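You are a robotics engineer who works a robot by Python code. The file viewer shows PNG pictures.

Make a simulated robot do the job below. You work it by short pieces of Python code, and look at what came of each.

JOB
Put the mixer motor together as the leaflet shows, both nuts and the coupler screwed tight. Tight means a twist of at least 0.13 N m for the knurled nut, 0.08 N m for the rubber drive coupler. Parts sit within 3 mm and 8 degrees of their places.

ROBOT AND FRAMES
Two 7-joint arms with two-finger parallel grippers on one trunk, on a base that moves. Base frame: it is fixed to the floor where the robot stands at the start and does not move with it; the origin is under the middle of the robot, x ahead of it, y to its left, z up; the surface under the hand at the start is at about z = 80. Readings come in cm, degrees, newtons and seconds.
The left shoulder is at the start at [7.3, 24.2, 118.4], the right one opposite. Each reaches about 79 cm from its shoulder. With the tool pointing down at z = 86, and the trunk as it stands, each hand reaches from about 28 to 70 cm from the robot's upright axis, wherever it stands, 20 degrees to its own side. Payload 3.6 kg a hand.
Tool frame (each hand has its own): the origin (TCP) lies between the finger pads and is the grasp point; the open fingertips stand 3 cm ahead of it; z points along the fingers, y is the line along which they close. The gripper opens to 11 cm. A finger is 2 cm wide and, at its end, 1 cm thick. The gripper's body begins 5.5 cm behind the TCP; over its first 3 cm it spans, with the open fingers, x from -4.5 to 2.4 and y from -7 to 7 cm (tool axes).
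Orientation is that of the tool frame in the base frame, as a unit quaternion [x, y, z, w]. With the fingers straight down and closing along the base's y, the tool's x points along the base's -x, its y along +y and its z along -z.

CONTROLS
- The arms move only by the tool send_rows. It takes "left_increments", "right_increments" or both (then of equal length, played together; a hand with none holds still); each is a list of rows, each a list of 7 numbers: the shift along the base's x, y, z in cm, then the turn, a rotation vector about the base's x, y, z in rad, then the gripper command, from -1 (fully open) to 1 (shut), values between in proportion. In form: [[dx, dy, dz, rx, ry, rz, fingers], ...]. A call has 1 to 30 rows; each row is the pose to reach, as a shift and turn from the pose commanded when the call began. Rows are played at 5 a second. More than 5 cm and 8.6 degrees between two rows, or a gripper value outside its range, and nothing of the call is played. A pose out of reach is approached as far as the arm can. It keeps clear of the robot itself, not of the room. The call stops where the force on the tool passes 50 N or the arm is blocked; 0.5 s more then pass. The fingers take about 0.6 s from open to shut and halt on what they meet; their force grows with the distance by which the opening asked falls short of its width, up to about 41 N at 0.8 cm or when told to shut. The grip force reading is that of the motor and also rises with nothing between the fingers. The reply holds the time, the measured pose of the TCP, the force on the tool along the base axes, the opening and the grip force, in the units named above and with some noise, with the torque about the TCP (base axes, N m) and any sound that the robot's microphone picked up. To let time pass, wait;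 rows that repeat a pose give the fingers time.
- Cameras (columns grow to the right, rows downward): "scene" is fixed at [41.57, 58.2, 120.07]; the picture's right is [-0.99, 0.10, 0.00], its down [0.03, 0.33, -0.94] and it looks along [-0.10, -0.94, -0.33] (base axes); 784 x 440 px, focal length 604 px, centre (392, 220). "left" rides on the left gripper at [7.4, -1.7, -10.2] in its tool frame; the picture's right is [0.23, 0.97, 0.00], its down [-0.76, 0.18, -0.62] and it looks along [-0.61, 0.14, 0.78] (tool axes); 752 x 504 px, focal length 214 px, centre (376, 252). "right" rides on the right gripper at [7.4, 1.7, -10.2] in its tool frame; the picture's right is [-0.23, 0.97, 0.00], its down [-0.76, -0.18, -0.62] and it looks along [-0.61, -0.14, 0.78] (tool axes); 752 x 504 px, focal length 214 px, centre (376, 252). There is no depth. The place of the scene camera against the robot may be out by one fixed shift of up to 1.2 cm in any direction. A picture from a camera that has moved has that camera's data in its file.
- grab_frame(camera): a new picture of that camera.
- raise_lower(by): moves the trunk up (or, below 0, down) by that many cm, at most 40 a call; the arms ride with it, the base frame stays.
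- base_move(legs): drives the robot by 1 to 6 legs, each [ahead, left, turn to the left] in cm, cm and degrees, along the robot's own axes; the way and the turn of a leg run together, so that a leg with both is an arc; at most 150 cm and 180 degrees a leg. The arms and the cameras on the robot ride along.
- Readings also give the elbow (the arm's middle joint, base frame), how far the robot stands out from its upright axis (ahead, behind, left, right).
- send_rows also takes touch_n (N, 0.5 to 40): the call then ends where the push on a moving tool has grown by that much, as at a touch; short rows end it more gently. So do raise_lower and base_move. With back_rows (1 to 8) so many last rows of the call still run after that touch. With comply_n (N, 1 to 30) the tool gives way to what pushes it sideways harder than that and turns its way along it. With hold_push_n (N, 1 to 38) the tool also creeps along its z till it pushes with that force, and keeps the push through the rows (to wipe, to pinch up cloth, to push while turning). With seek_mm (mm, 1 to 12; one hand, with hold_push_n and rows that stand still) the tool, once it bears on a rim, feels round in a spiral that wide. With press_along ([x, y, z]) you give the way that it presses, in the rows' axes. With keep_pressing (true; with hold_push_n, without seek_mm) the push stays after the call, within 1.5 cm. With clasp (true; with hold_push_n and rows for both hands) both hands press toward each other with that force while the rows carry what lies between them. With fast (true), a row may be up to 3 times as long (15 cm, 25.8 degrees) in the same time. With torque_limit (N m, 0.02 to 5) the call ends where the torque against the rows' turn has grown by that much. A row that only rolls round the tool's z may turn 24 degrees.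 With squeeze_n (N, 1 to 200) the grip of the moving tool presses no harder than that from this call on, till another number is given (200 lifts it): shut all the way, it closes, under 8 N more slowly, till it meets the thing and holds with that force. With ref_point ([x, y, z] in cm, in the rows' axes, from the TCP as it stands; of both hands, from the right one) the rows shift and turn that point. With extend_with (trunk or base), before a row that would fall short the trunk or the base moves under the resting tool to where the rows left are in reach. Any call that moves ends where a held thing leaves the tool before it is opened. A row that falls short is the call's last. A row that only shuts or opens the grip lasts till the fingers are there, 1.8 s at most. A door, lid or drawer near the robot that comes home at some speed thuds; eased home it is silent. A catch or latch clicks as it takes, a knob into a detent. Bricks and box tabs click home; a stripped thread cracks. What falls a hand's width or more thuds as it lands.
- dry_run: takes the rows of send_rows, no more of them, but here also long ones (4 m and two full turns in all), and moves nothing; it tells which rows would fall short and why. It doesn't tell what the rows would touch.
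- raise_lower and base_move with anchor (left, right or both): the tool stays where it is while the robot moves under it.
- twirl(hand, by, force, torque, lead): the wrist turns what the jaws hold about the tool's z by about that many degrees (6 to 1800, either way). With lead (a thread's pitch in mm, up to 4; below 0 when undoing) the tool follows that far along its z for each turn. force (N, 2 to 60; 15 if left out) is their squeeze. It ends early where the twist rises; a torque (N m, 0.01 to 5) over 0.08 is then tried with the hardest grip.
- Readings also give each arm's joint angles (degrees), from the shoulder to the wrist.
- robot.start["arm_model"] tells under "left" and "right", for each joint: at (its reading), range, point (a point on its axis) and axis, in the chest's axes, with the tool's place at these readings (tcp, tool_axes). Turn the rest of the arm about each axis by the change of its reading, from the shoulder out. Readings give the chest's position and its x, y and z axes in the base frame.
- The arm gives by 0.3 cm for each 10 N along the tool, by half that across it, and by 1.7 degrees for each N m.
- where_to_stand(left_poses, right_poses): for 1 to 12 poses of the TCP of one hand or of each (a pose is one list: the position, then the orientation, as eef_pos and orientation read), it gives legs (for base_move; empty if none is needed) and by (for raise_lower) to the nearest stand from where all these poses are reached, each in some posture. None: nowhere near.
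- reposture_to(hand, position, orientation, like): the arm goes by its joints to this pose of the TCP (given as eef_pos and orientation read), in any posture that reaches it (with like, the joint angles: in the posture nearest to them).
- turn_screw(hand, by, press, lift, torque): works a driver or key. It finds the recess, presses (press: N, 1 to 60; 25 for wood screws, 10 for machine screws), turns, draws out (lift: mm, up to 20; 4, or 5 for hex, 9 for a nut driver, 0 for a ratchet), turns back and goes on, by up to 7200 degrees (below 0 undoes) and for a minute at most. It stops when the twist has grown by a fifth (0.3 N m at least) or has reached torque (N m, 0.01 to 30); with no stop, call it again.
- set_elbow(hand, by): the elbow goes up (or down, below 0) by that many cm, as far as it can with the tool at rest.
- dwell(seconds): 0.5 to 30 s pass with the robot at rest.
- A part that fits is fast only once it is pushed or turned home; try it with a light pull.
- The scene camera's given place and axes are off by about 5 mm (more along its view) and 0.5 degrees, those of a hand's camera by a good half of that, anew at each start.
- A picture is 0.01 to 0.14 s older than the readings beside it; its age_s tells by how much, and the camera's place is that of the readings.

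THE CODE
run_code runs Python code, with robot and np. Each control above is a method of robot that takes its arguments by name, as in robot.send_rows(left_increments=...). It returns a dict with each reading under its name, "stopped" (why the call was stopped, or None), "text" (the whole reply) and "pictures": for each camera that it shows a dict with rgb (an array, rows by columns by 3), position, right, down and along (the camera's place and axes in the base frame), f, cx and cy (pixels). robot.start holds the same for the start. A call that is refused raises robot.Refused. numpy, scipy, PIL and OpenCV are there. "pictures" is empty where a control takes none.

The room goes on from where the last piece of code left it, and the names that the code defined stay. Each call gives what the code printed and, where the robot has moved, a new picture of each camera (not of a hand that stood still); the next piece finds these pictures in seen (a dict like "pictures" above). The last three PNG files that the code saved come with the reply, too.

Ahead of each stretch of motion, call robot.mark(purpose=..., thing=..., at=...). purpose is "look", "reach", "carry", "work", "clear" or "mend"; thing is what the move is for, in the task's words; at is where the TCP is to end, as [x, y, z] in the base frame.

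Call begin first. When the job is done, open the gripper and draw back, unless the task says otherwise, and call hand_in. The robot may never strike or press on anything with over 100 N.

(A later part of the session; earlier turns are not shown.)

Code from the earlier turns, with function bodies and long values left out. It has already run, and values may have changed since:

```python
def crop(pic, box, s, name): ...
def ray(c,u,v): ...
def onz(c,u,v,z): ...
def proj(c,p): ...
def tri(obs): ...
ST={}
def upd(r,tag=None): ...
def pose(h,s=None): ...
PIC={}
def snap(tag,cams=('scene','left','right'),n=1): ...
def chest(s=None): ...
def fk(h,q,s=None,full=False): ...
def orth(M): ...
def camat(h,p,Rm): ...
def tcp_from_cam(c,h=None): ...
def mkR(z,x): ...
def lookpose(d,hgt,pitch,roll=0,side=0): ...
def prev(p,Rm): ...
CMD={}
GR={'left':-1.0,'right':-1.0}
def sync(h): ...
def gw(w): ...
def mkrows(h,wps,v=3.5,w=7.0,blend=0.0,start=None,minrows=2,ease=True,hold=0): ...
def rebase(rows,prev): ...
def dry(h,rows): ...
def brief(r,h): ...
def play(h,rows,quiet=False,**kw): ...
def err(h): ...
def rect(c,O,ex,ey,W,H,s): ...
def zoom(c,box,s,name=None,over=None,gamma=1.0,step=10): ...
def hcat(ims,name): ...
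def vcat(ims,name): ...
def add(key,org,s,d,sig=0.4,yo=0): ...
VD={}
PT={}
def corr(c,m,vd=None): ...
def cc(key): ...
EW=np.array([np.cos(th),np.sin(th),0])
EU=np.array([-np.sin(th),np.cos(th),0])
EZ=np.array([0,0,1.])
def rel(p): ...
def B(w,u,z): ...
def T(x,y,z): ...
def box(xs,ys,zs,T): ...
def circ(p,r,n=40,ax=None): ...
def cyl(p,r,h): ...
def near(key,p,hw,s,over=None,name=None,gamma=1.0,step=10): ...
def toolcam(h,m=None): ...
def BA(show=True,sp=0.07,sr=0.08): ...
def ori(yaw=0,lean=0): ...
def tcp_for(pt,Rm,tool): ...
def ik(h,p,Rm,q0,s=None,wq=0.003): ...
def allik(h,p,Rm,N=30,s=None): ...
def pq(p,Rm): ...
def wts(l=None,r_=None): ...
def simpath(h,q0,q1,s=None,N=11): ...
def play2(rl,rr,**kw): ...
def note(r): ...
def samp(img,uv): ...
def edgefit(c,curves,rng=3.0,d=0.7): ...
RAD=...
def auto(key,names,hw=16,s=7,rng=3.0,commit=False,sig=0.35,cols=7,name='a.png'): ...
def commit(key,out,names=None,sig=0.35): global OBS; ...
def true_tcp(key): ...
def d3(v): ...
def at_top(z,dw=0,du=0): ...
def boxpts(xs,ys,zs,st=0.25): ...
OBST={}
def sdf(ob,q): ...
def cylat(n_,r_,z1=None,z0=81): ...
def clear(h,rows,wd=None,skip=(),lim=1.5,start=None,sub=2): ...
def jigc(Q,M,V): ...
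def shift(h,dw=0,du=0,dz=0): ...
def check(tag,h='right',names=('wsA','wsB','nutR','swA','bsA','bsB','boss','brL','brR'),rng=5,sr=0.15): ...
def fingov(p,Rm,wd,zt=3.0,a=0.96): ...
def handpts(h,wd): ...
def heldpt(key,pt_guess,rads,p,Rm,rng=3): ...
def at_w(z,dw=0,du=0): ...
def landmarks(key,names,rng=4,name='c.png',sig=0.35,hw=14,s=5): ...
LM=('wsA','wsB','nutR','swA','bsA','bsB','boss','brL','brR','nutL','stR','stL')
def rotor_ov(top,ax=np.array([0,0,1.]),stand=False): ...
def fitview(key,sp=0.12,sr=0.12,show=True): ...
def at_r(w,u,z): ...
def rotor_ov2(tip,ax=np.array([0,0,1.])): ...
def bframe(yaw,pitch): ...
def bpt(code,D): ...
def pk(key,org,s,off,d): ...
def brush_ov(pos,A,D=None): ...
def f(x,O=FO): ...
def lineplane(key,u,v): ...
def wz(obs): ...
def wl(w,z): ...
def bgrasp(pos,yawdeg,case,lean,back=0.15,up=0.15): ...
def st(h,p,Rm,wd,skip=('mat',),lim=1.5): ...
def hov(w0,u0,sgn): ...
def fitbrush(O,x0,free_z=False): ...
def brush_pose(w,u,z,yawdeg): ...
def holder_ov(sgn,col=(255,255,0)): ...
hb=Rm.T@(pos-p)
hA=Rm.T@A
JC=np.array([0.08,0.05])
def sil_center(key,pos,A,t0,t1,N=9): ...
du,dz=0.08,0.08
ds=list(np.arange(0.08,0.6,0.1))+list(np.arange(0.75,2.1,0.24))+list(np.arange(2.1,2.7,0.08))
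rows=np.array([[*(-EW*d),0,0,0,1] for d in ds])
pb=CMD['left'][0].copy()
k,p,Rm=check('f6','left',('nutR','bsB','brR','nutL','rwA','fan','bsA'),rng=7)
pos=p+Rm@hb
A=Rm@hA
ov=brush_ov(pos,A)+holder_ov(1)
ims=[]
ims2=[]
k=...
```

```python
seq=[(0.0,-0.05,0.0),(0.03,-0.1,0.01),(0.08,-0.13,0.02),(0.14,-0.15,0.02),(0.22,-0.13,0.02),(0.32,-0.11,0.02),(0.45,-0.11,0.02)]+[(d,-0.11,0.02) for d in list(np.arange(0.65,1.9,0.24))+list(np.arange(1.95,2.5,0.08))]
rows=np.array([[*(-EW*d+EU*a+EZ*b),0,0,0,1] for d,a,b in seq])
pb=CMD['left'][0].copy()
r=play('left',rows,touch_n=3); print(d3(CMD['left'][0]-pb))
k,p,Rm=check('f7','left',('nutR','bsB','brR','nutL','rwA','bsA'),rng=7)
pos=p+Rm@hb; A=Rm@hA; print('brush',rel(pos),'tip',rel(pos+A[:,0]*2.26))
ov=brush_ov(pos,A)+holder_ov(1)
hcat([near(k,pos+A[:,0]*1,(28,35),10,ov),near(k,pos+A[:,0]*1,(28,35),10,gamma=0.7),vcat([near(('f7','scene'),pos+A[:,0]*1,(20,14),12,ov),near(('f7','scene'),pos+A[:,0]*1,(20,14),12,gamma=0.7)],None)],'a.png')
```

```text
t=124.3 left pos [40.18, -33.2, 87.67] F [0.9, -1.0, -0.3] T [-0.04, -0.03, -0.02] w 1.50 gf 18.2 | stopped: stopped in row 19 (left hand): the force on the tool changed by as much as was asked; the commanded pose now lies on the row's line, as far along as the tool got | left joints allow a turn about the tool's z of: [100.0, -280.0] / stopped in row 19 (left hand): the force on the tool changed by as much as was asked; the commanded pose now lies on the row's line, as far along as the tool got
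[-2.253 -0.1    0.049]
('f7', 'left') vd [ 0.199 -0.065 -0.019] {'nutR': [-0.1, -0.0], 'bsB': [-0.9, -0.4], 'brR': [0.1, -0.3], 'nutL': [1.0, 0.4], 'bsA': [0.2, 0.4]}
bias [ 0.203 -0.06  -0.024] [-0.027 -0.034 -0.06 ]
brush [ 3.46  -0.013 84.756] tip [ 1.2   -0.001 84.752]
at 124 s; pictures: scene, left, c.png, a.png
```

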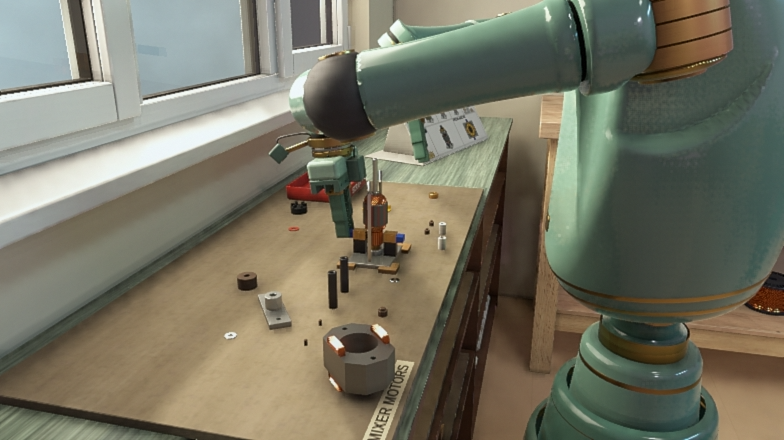

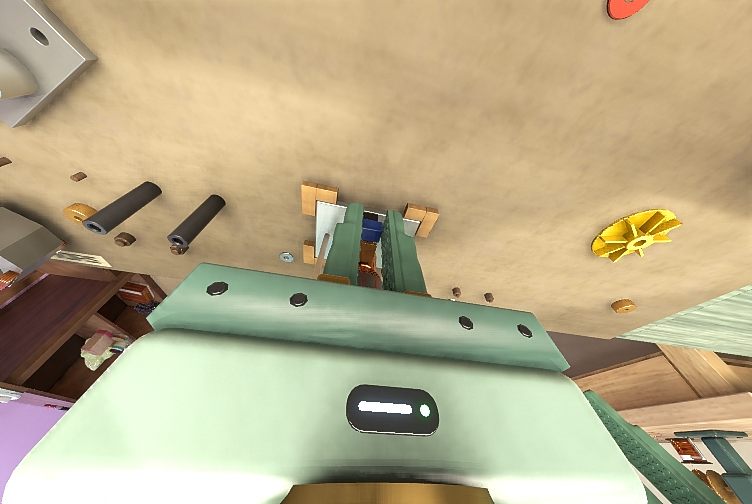

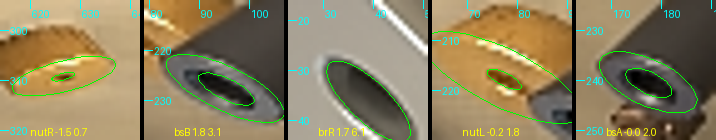

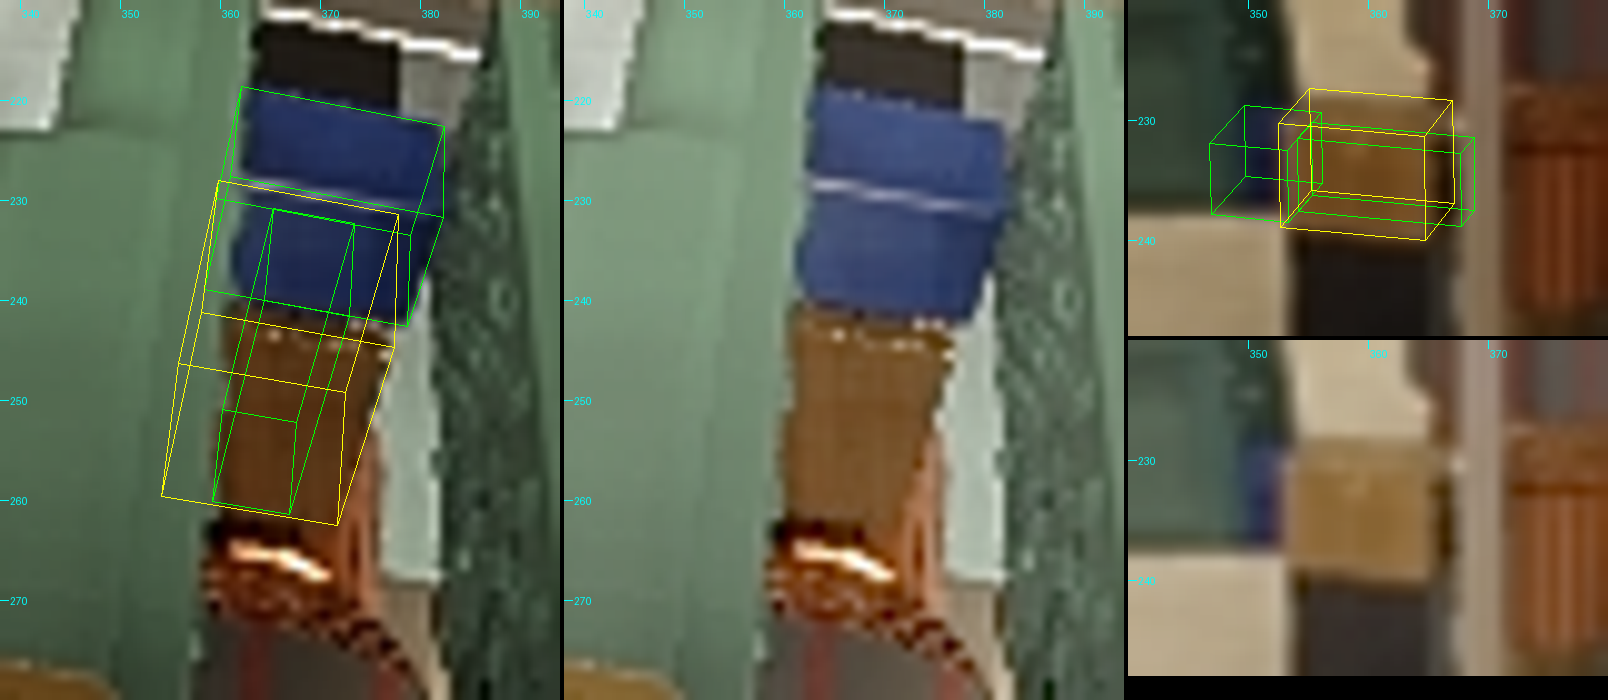

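```python
OBST['capF']=('box',(3.5,-0.72,84.2),(4.65,0.8,85.3))
biasL=p-CMD['left'][0]
g=gw(2.4)
robot.mark(purpose='clear',thing='carbon brush',at=shift('left',3,0,2).tolist())
r=play('left',[[0,0,0,0,0,0,g]])
Rm90=ori(-90,0)
pA=np.r_[PT['bsA'][:2],86.17-0.9+3.2]
rows=mkrows('left',[(shift('left',3,0.5,2.5),None,None),(B(8,9,93),ori(-140,-4),None),(pA-biasL+[0,0,4]+1*EW,Rm90,None),(pA-biasL,Rm90,None)],v=3.0,blend=0.9,hold=1)
print(len(rows),clear('left',rows,lim=2.0,skip=('mat',)),dry('left',rows))
robot.mark(purpose='reach',thing='long spacer',at=pA.tolist())
r=play('left',rows)
LM=('wsA','wsB','nutR','swA','bsA','bsB','boss','brL','brR','nutL','stR','stL','rwA','swB','stand')
k,p,Rm=check('s1','left',LM); print(d3(PT['bsA']-p))
hcat([near(k,PT['bsA'],(40,45),8,cyl(PT['bsA'],0.57,5.17)),near(('s1','scene'),B(0,0,86),(40,35),9)],'a.png')
```

```text
t=124.8 left pos [40.15, -33.27, 87.68] F [-0.2, 0.0, -0.3] T [-0.02, -0.02, 0.01] w 2.41 gf 0.1 | stopped: None | left joints allow a turn about the tool's z of: [100.0, -280.0]
19 [(0.28, ('capF', 'tip'), 1.0), (0.43, ('bsA', 'tip'), 19.0), (0.45, ('holdF', 'tip'), 0.0), (1.02, ('shaft', 'conn'), 0.0), (1.43, ('rodL', 'conn'), 0.0), (1.5, ('rodR', 'conn'), 0.0), (1.64, ('holdF', 'fing'), 0.0), (1.68, ('bsA', 'fing'), 19.0), (1.77, ('dome', 'conn'), 0.0), (1.84, ('capF', 'fing'), 0.0), (1.95, ('core', 'tip'), 0.0)] every row is in reach
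t=128.8 left pos [40.53, -19.5, 88.48] F [-0.6, 0.2, -0.1] T [0.01, -0.03, 0.02] w 2.41 gf 0.1 | stopped: None | left joints allow a turn about the tool's z of: [190.0, -160.0]
('s1', 'left') vd [0.088 0.094 0.106] {'bsB': [-0.0, 0.1], 'boss': [-0.2, 0.0], 'brL': [0.5, -0.2], 'brR': [0.2, 0.4], 'stand': [-0.6, -0.3]}
bias [ 0.151  0.119 -0.057] [ 0.207  0.075 -0.176]
[ 0.052 -0.178 -2.257]
at 129 s; pictures: scene, left, c.png, a.png
```

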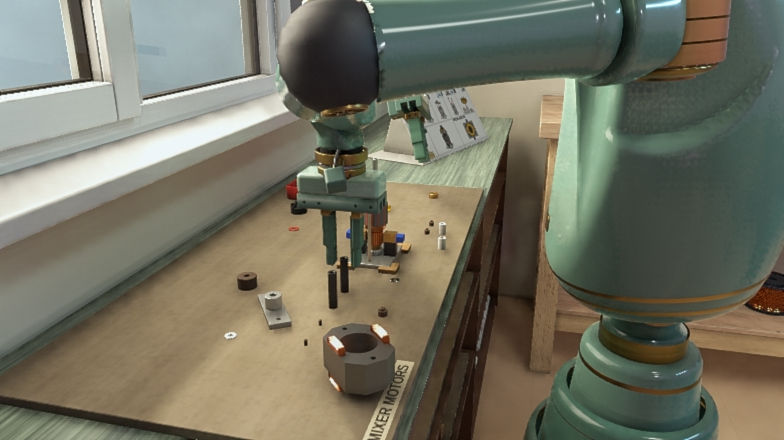

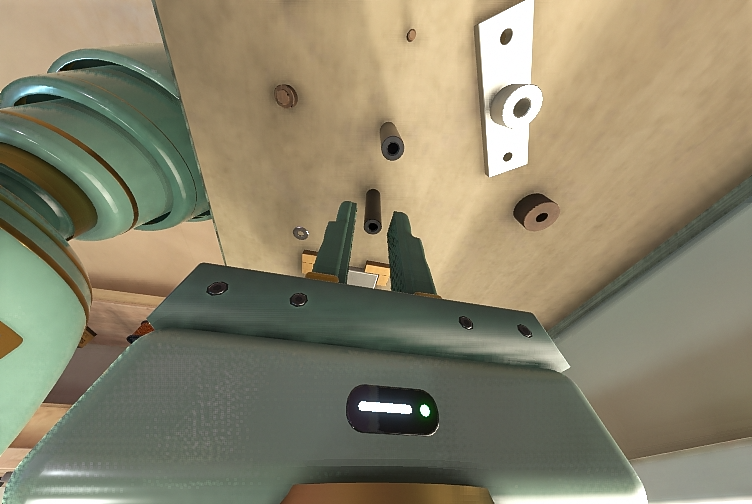

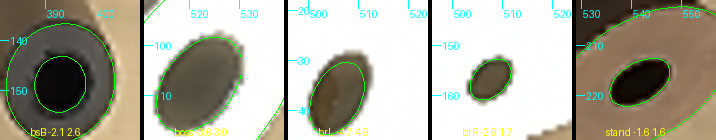

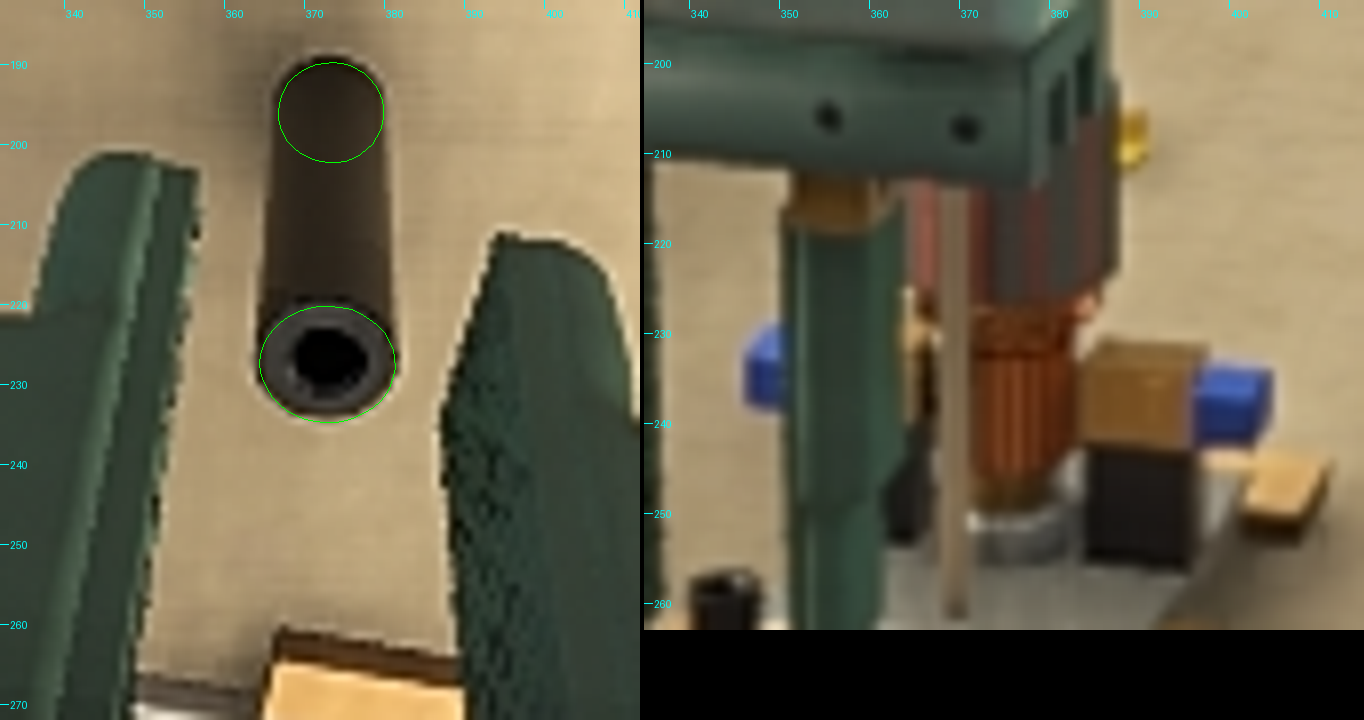

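```python
r=play('left',[[*(0.04*EW-0.1*EU),0,0,0,GR['left']],[*(0.04*EW-0.1*EU),0,0,0,1.0]],squeeze_n=20)
k,p,Rm=check('s2','left',LM)
RAD['bsA']=RAD['bsB']=(0.59,0.28)
q,hTop=heldpt(k,PT['bsA'],(0.59,0.28),p,Rm); print(rel(q),rel(PT['bsA']),hTop)
hBot=hTop+Rm.T@np.array([0,0,-5.17]); biasL=p-CMD['left'][0]
OBST.pop('bsA'); LM=tuple(n_ for n_ in LM if n_!='bsA')
def at_b(w,u,z,Rm=Rm90): return tcp_for(B(w,u,z),Rm,hBot)-biasL
RODR=np.array([0.04,-3.35]); RODL=np.array([0.02,3.42])
rows=mkrows('left',[(shift('left',0,0,6),None,None),(at_b(2,8,95.9),None,None),(at_b(2.4,0,96),None,None),(at_b(RODR[0],RODR[1],95.7),None,None),(at_b(RODR[0],RODR[1],95.0),None,None)],v=3.0,blend=0.6,hold=3)
print(rel(CMD['left'][0]+biasL+rows[:,:3]+Rm90@hBot)); print(clear('left',rows,1.2,skip=('mat',)),dry('left',rows))
robot.mark(purpose='carry',thing='long spacer',at=at_b(*RODR,82).tolist())
r=play('left',rows)
k,p,Rm=check('s3','left',LM+('fan','coup')[:0])
bot=p+Rm@hBot; print(rel(bot))
def rod_ov(c2,col=(255,255,0)): return [(circ(B(*c2,94.62),0.2),col),(circ(B(*c2,92.7),0.2),col),(np.array([B(*c2,94.62),B(*c2,81.8)]),col)]
ov=[circ(bot,0.59),circ(p+Rm@hTop,0.59)]+rod_ov(RODR)+rod_ov(RODL)
landmarks(('s3','right'),LM,name=None); fitview(('s3','right'))
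hcat([near(k,bot,(40,50),9,ov),near(k,bot,(40,50),9,gamma=0.7)],'a.png')
vcat([hcat([near(('s3','scene'),bot+[0,0,1],(16,24),14,ov),near(('s3','scene'),bot+[0,0,1],(16,24),14,gamma=0.7)],None),hcat([near(('s3','right'),bot+[0,0,1],(40,16),11,ov),near(('s3','right'),bot+[0,0,1],(40,16),11,gamma=0.7)],None)],'b.png')
```

```text
t=130.1 left pos [40.51, -19.65, 88.43] F [0.6, -0.2, -0.4] T [0.0, -0.01, 0.03] w 1.14 gf 18.5 | stopped: None | left joints allow a turn about the tool's z of: [190.0, -160.0]
('s2', 'left') vd [ 0.07   0.065 -0.165] {'bsB': [-0.4, -0.0], 'boss': [0.4, -0.3], 'brL': [0.0, 0.7], 'brR': [0.5, 0.0], 'stand': [-0.5, -0.3]}
bias [ 0.28   0.023 -0.076] [ 0.05   0.004 -0.265]
[ 1.177 13.029 86.179] [ 1.057 13.018 86.179] [0.026 0.003 2.239]
[[ 1.177 13.022 81.872]
 [ 1.177 13.022 84.175]
 [ 1.219 12.766 86.983]
 [ 1.412 11.591 89.544]
 [ 1.643 10.18  92.041]
 [ 1.873  8.756 94.517]
 [ 2.064  6.663 95.866]
 [ 2.209  3.819 95.952]
 [ 2.266  0.971 95.976]
 [ 1.291 -1.575 95.859]
 [ 0.161 -3.178 95.524]
 [ 0.04  -3.35  95.   ]
 [ 0.04  -3.35  95.   ]
 [ 0.04  -3.35  95.   ]
 [ 0.04  -3.35  95.   ]]
[] every row is in reach
t=133.1 left pos [33.92, -34.75, 102.35] F [-0.3, -1.0, 0.3] T [-0.01, -0.02, 0.01] w 1.13 gf 19.3 | stopped: None | left joints allow a turn about the tool's z of: [240.0, -180.0]
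('s3', 'left') vd [0.018 0.03  0.054] {'wsB': [0.2, -0.0], 'swA': [-0.0, -0.1], 'rwA': [-0.1, 0.3]}
bias [ 0.139 -0.017  0.   ] [ 0.07  -0.005 -0.16 ]
[-0.1   -3.382 95.076]
('s3', 'right') vd [-0.107 -0.072  0.046] {'wsA': [-0.1, 0.1], 'wsB': [-0.1, 0.0], 'nutR': [-0.0, -0.0], 'swA': [0.4, -0.1], 'bsB': [-0.0, 0.1], 'brR': [0.1, -0.1], 'nutL': [-0.0, -0.1], 'stR': [0.2, 0.1], 'stL': [-0.0, 0.0], 'stand': [-0.2, -0.2]}
at 133 s; pictures: scene, left, c.png, a.png, b.png
```

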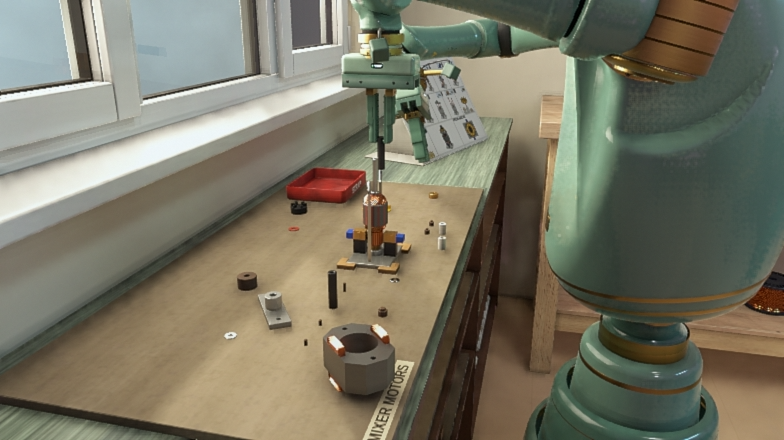

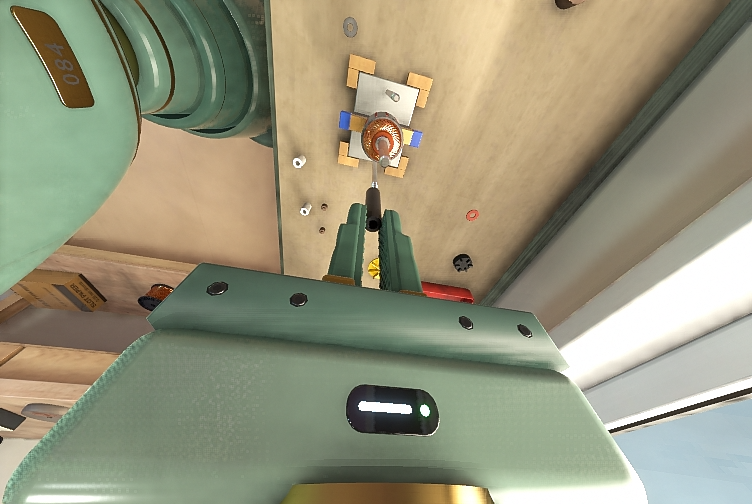

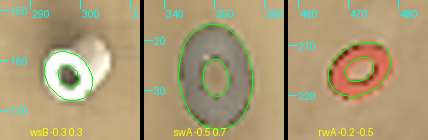

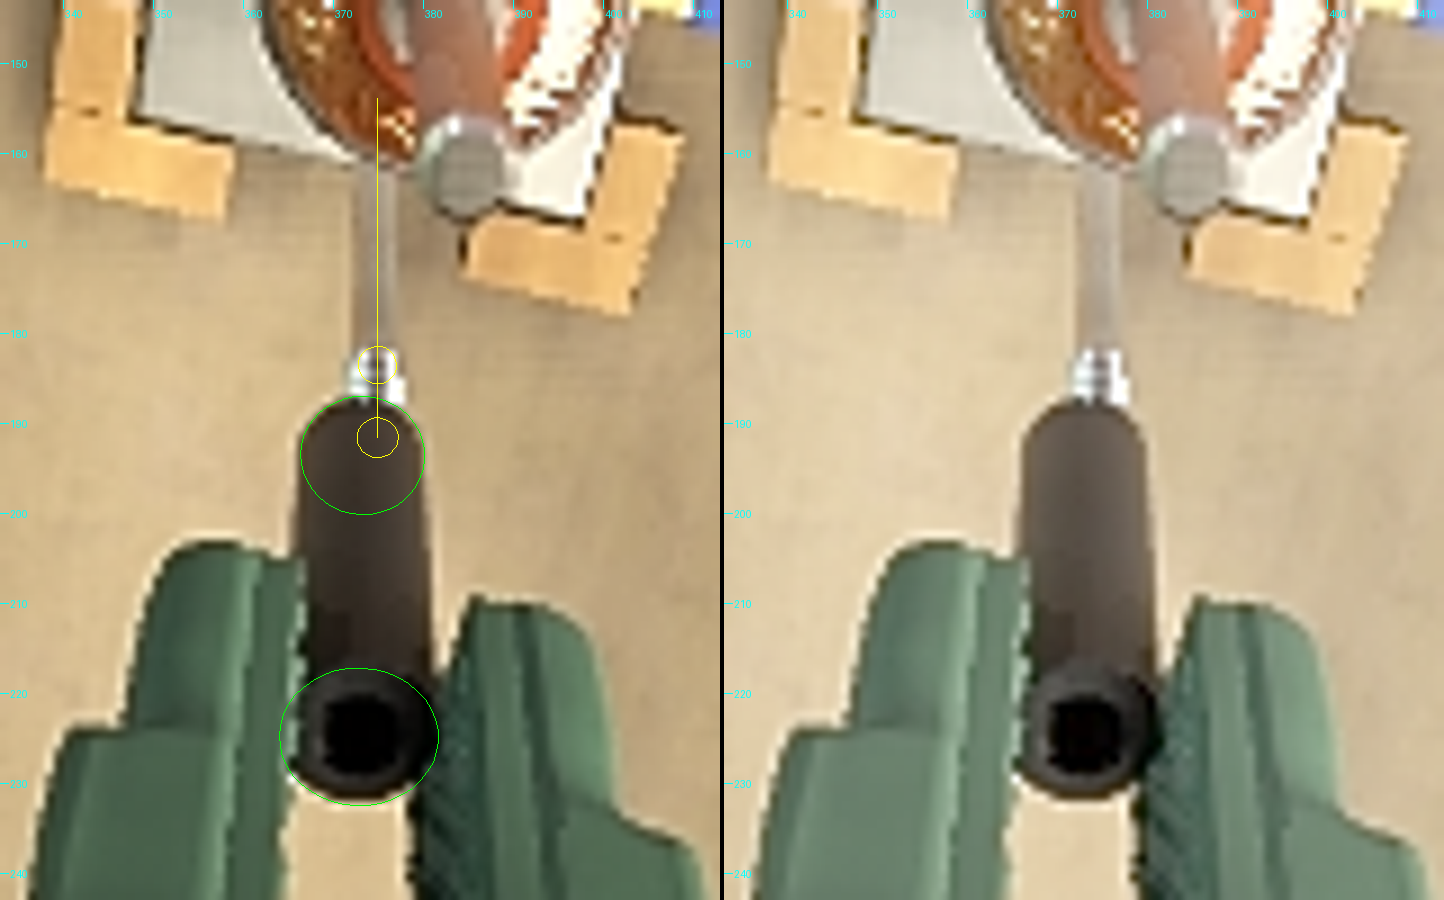

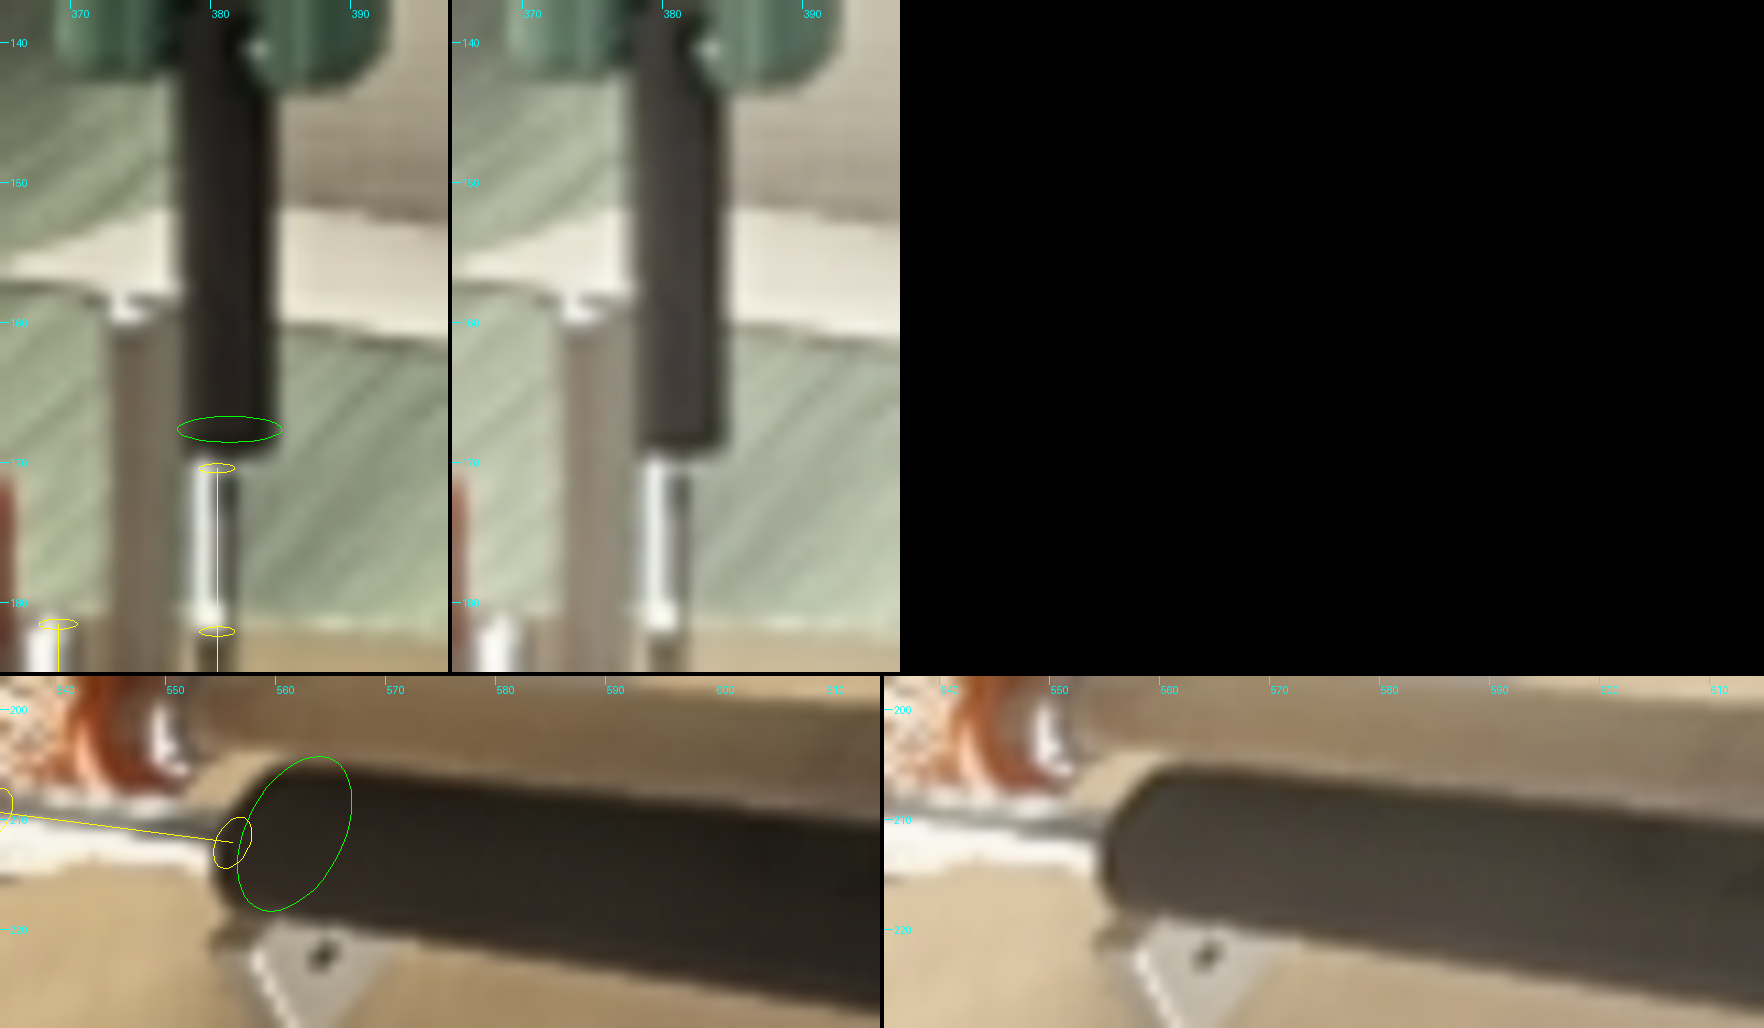

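```python
def escore(c,uv,nn,d=0.7,img=None):
    img=c['rgb'].astype(np.float32) if img is None else img
    return np.sqrt(np.linalg.norm(samp(img,uv+d*nn)-samp(img,uv-d*nn),axis=-1))
def withn(uv):
    t=np.gradient(uv,axis=0); t/=np.linalg.norm(t,axis=1)[:,None]+1e-9; return uv,np.c_[t[:,1],-t[:,0]]
def cyl_sil(c,bot,r_,h_,ax=EZ,arc=True):
    """image curves of an upright cylinder's two sides and of the near half of its lower rim"""
    v=c['position']-bot; v=v-ax*(v@ax); D=np.linalg.norm(v); v/=D; s_=np.cross(ax,v); a0=np.arccos(r_/D); out=[]
    for sg in(-1,1):
        e_=bot+r_*(v*np.cos(a0)+sg*s_*np.sin(a0)); out.append(withn(proj(c,e_+np.linspace(0.1,h_,14)[:,None]*ax)))
    if arc:
        a=np.linspace(-a0,a0,24); out.append(withn(proj(c,bot+r_*(np.cos(a)[:,None]*v+np.sin(a)[:,None]*s_))))
    return np.vstack([o[0] for o in out]),np.vstack([o[1] for o in out])
def search(fun,x0,steps=(0.08,0.04,0.02,0.01),span=3):
    x=np.array(x0,float); import itertools
    for st_ in steps:
        for rep in range(2):
            cands=[x+np.array(dv)*st_ for dv in itertools.product(range(-span if st_==steps[0] and rep==0 else -1,(span if st_==steps[0] and rep==0 else 1)+1),repeat=len(x))]
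            x=cands[int(np.argmax([fun(q) for q in cands]))]
    return x
def fit_cyl(keys,bot,r_,h_,ax=EZ):
    cs=[cc(k) for k in keys]; ims=[c['rgb'].astype(np.float32) for c in cs]
    f=lambda x:sum(escore(c,*cyl_sil(c,bot+x[0]*EW+x[1]*EU+x[2]*EZ,r_,h_,ax),img=im).mean() for c,im in zip(cs,ims))
    x=search(f,[0,0,0]); return bot+x[0]*EW+x[1]*EU+x[2]*EZ
ks=[('s3','left'),('s3','right'),('s3','scene')]
for r_ in(0.56,0.58,0.6): print(r_,rel(fit_cyl(ks,bot,r_,1.5)))
b2=fit_cyl(ks,bot,0.58,1.5)
def plate(cx,cy,th_=0,hw=3.45,hu=4.43):
    c_,s_=np.cos(th_),np.sin(th_); return np.array([B(cx+c_*a-s_*b,cy+s_*a+c_*b,81.78) for a,b in((-hw,-hu),(hw,-hu),(hw,hu),(-hw,hu),(-hw,-hu))])
ov=[plate(0.03,0.04)]+rod_ov(RODR)+rod_ov(RODL)+[(circ(B(0.03,0.04,97.25),0.4),(255,0,0))]
hcat([near(k,B(0,0,82),(50,66),7,ov),near(k,B(0,0,82),(50,66),7,gamma=1.3)],'a.png')
hcat([near(q,b2,hw,sc,[circ(b2,0.58)]+rod_ov(RODR)) for q,hw,sc in zip(ks,(18,18,12),(12,12,18))],'b.png')
```

```text
0.56 [-0.09  -3.432 94.906]
0.58 [-0.1   -3.442 94.926]
0.6 [-0.09  -3.452 94.946]
at 133 s; pictures: a.png, b.png
```

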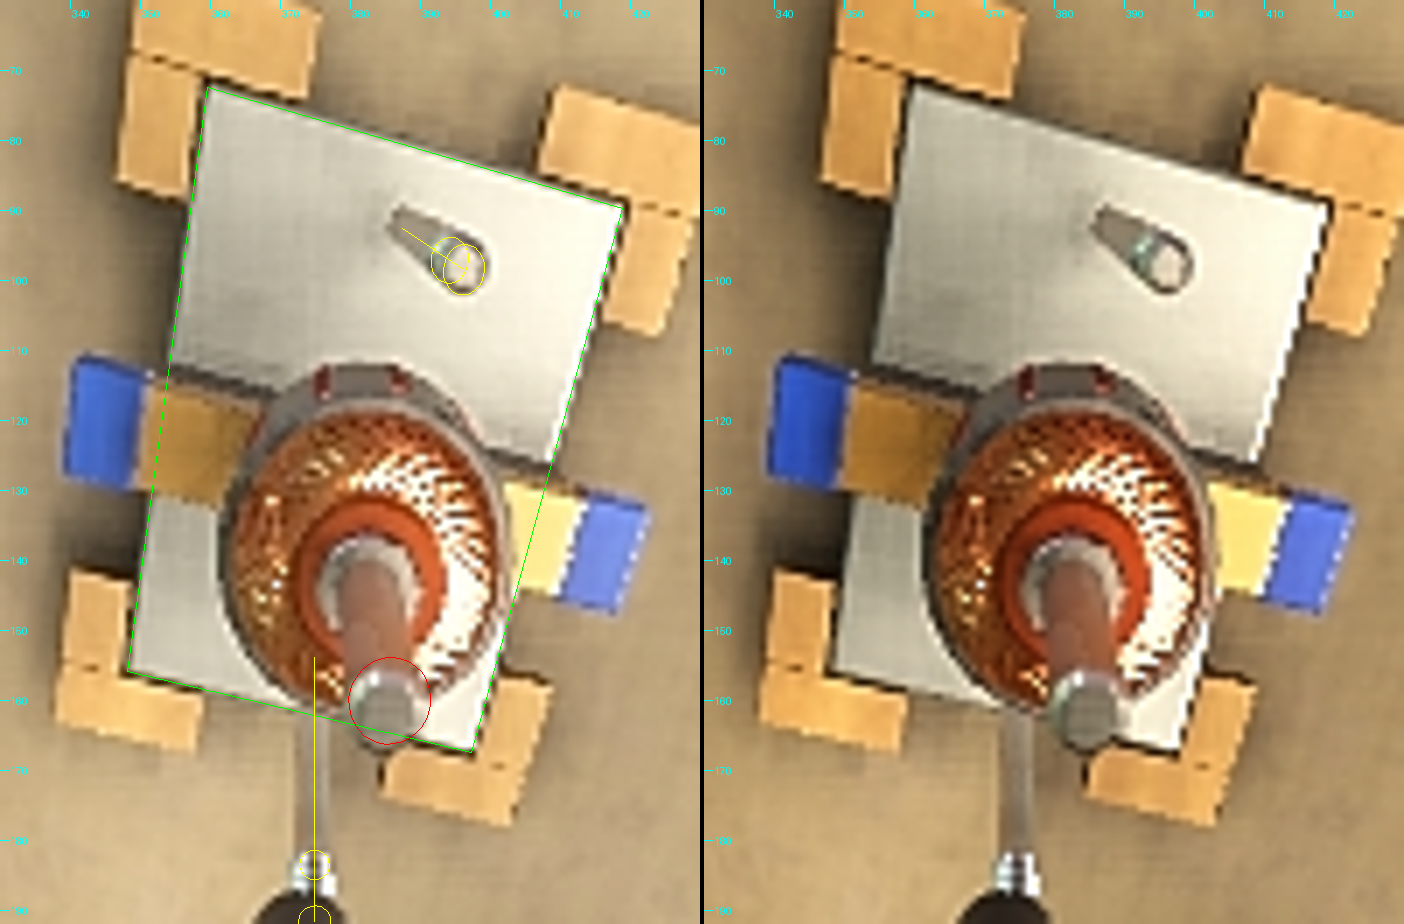

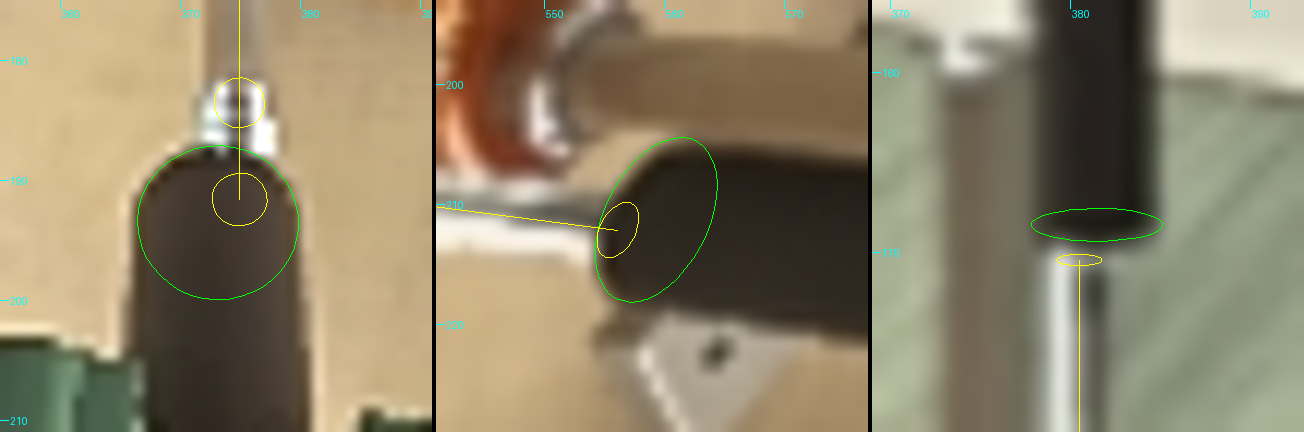

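```python
dw,du=RODR-rel(b2)[:2]; print(dw,du)
z0=b2[2]
def thread_rows(h,dw,du,dz1,dz2,v1=0.15,v2=0.5,g=None):
    g=GR[h] if g is None else g
    zs=[0.0,-0.05]+list(np.arange(-0.05-v1,dz1,-v1))+list(np.linspace(dz1,dz2,max(2,int(np.ceil((dz1-dz2)/v2))+1)))
    return np.array([[*(dw*EW+du*EU+z*EZ),0,0,0,g] for z in zs])
rows=thread_rows('left',dw,du,-0.9,-3.0)
robot.mark(purpose='work',thing='long spacer',at=shift('left',dw,du,82.1-z0).tolist())
pb=CMD['left'][0].copy()
r=play('left',rows,touch_n=2.0); print(d3(CMD['left'][0]-pb))
if not r['stopped']:
    dz=82.1-(z0-3.0)
    rows=mkrows('left',[(shift('left',0,0,dz),None,None)],v=0.5,ease=False)
    print(clear('left',rows,1.15,skip=('mat','rodR'),start=(CMD['left'][0]+0.14*EW,CMD['left'][1])))
    r=play('left',rows,touch_n=4.0); print(d3(CMD['left'][0]-pb))
k,p,Rm=check('s4','left',LM); print(rel(p+Rm@hBot)-[0,0,0.15])
near(('s4','scene'),B(0,0,89),(35,55),8,None,'a.png')
```

```text
0.140065391855294 0.09159119911552338
t=136.1 left pos [33.96, -34.76, 99.52] F [-1.7, -0.3, 0.2] T [-0.04, 0.06, -0.01] w 1.13 gf 19.0 | stopped: None | left joints allow a turn about the tool's z of: [240.0, -180.0]
[ 0.14   0.092 -3.   ]
[(0.27, ('core', 'fing'), 16.0), (0.32, ('core', 'tip'), 11.0), (0.54, ('shaft', 'body'), 20.0), (1.04, ('dome', 'fing'), 14.0), (1.09, ('dome', 'tip'), 8.5)]
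t=140.5 left pos [34.0, -34.63, 89.51] F [0.1, -1.2, -0.4] T [-0.03, -0.03, 0.01] w 1.13 gf 18.7 | stopped: None | left joints allow a turn about the tool's z of: [210.0, -180.0]
[  0.14    0.092 -12.826]
('s4', 'left') vd [0.001 0.015 0.102] {'wsB': [-0.0, -0.1], 'rwA': [0.0, 0.2]}
bias [0.124 0.032 0.   ] [-0.045 -0.039 -0.178]
[ 0.03  -3.256 82.1  ]
at 141 s; pictures: scene, left, c.png, a.png
```

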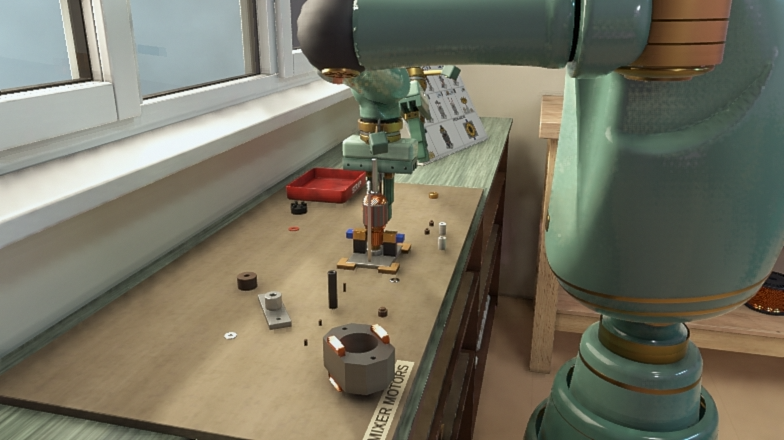

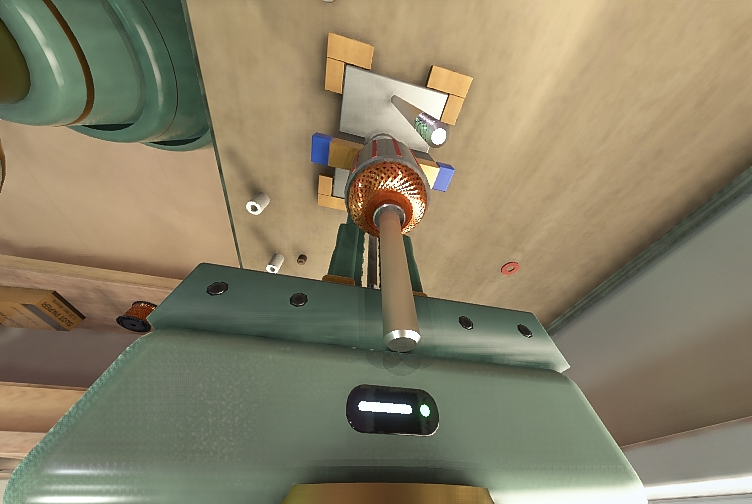

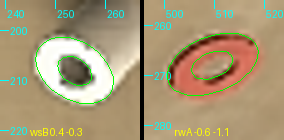

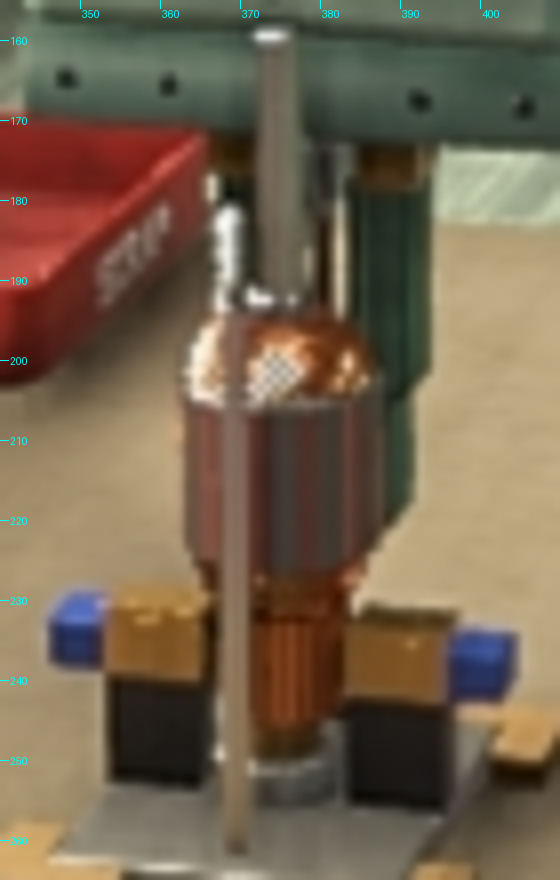

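```python
print(OBST)
print(LM)
print(PT)
print(rel(CMD['left'][0]), GR)
```

```text
{'rodL': ('cyl', 0.1, 3.4, 0.22, 81, 94.62), 'rodR': ('cyl', 0.1, -3.4, 0.22, 81, 94.62), 'holdN': ('box', (-3.42, -0.67, 81), (-1.42, 0.73, 85.67)), 'holdF': ('box', (1.6, -0.67, 81), (3.6, 0.73, 85.67)), 'plate': ('box', (-4.6, -5.6, 81), (4.6, 5.6, 81.78)), 'sock': ('cyl', 0, 0, 1.15, 81, 82.6), 'bsB': ('cyl', np.float64(1.0507219843410485), np.float64(18.026752415337032), 0.6, 81, np.float64(86.15587995749787)), 'wsA': ('cyl', np.float64(-8.747238159397277), np.float64(-13.468322146450019), 0.6, 81, np.float64(82.95157515186801)), 'wsB': ('cyl', np.float64(-9.760997621237646), np.float64(-6.40129780020534), 0.6, 81, np.float64(82.95754522049612)), 'stator': ('cyl', -7.0, 33.2, 4.6, 81, 86.5), 'boss': ('cyl', np.float64(8.094600978116693), np.float64(21.31239973372074), 1.0, 81, np.float64(83.57694854291651)), 'tray': ('box', (12.8, -42, 81), (26.2, -25, 84)), 'fan': ('cyl', np.float64(6.247265137686292), np.float64(-23.913763647404473), 2.7, 81, np.float64(82.11297708926732)), 'coup': ('cyl', np.float64(20.447502816500567), np.float64(-18.645897415402654), 1.5, 81, 83), 'nutL': ('cyl', np.float64(-3.226487726958979), np.float64(25.345485243493922), 1.0, 81, np.float64(81.95020801446378)), 'nutR': ('cyl', np.float64(-3.397128144068509), np.float64(-34.99832061767624), 1.0, 81, np.float64(81.94454241803957)), 'mat': ('box', (-14, -48, 70), (35, 45, 81.0)), 'stand': ('cyl', 15, 15, 1.4, 81, 82.75), 'shaft': ('cyl', 0.1, 0.03, 0.4, 81, 97.25), 'core': ('cyl', 0.1, 0.03, 1.97, 86, 91.0), 'dome': ('cyl', 0.1, 0.03, 1.2, 83.5, 92.05), 'sill': ('box', (30, -100, 92.5), (50, 100, 97.5)), 'wall': ('box', (34, -100, 70), (50, 100, 95)), 'capN': ('box', (-4.55, -0.7, 84.2), (-3.4, 0.82, 85.25)),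 'capF': ('box', (3.5, -0.72, 84.2), (4.65, 0.8, 85.3))}
('wsA', 'wsB', 'nutR', 'swA', 'bsB', 'boss', 'brL', 'brR', 'nutL', 'stR', 'stL', 'rwA', 'swB', 'stand')
{'boss': array([ 49.82 , -14.25 ,  83.571]), 'brL': array([ 48.976, -10.98 ,  81.791]), 'brR': array([ 50.721, -17.532,  81.774]), 'bsA': array([ 40.401, -19.684,  86.179]), 'bsB': array([ 42.08, -14.97,  86.17]), 'bush': array([ 20.406, -50.052,  82.527]), 'coup': array([ 48.159, -56.002,  82.321]), 'fan': array([ 33.076, -56.255,  82.143]), 'nutL': array([40.507, -6.663, 81.968]), 'nutR': array([ 20.22 , -63.47 ,  81.963]), 'pFL': array([ 39.843, -28.517,  81.793]), 'pFR': array([ 36.834, -36.869,  81.81 ]), 'pNL': array([ 33.329, -26.223,  81.758]), 'pNR': array([ 30.355, -34.565,  81.792]), 'rodL': array([ 36.201, -28.369,  94.643]), 'rodR': array([ 33.976, -34.754,  94.618]), 'rotor': array([ 54.218, -22.449,  96.54 ]), 'rwA': array([ 48.773, -46.225,  81.163]), 'rwB': array([52.896, -3.114, 81.17 ]), 'sock': array([ 35.083, -31.543,  82.614]), 'stL': array([38.187,  5.165, 85.533]), 'stR': array([40.853, -1.062, 85.53 ]), 'swA': array([ 32.926, -22.625,  81.149]), 'swB': array([54.633, -8.541, 81.15 ]), 'wsA': array([ 22.357, -41.412,  82.987]), 'wsB': array([ 23.75 , -34.424,  82.997]), 'gFL': array([ 38.596, -32.053,  85.67 ]), 'gFR': array([ 38.167, -33.363,  85.671]), 'gNL': array([ 36.727, -31.4  ,  85.672]), 'gNR': array([ 36.263, -32.667,  85.672]), 'hFL': array([ 33.894, -30.409,  85.668]), 'hNL': array([ 32.006, -29.721,  85.664]), 'hNR': array([ 31.57 , -31.032,  85.669]), 'fing': array([0.96 , 5.515, 2.992]), 'hFR': array([ 33.413, -31.693,  85.67 ]), 'stand': array([ 54.188, -22.463,  82.72 ])}
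[-0.103 -3.303 89.659] {'left': 1.0, 'right': 0.5272727272727273}
at 141 s; pictures: none, as the robot has not moved
```

```python
from PIL import Image
o=snap('res0',n=2)
for k in o: Image.fromarray(o[k]['rgb']).resize((o[k]['rgb'].shape[1]*3//2,o[k]['rgb'].shape[0]*3//2),Image.LANCZOS).save(f'v_{k}.png')
print(ST.keys())
print(RAD)
```

```text
dict_keys(['stopped', 'text', 'clock', 'left_eef_pos', 'left_orientation', 'left_contact_force', 'left_torque', 'left_gripper_width', 'left_gripper_force', 'left_joint angles', 'left_elbow', 'right_eef_pos', 'right_orientation', 'right_contact_force', 'right_torque', 'right_gripper_width', 'right_gripper_force', 'right_joint angles', 'right_elbow', 'trunk travel left (down, up)', 'robot x, y, heading', 'stands out', 'chest position', 'chest axes', 'arm_model', "right joints allow a turn about the tool's z of", "left joints allow a turn about the tool's z of", 'stopped in row 8 (right hand)', 'stopped in row 6 (right hand)', 'left_mean force', 'right_mean force', 'stopped in row 14 (right hand)', 'stopped in row 6 (left hand)', 'stopped in row 3 (left hand)', 'stopped in row 16 (left hand)', 'stopped in row 12 (left hand)', 'stopped in row 5 (left hand)', 'stopped in row 7 (left hand)', 'stopped in row 19 (left hand)'])
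{'bush': (0.8, 0.43), 'sock': (1.15, 0.85), 'rwA': (1.0, 0.45), 'rwB': (1.0, 0.45), 'swA': (0.75, 0.26), 'swB': (0.75, 0.26), 'bsA': (0.59, 0.28), 'bsB': (0.59, 0.28), 'wsA': (0.62, 0.27), 'wsB': (0.62, 0.27), 'nutL': (1.0, 0.22), 'nutR': (1.0, 0.22), 'boss': (1.05, 0.45), 'brL': (0.28,), 'brR': (0.28,), 'stL': (0.27,), 'stR': (0.27,), 'rodL': (0.2,), 'rodR': (0.2,), 'rotor': (0.4,), 'fan': (0.7, 0.3), 'coup': (1.5,), 'stand': (1.35, 0.45)}
at 141 s; pictures: v_scene.png, v_left.png, v_right.png
```

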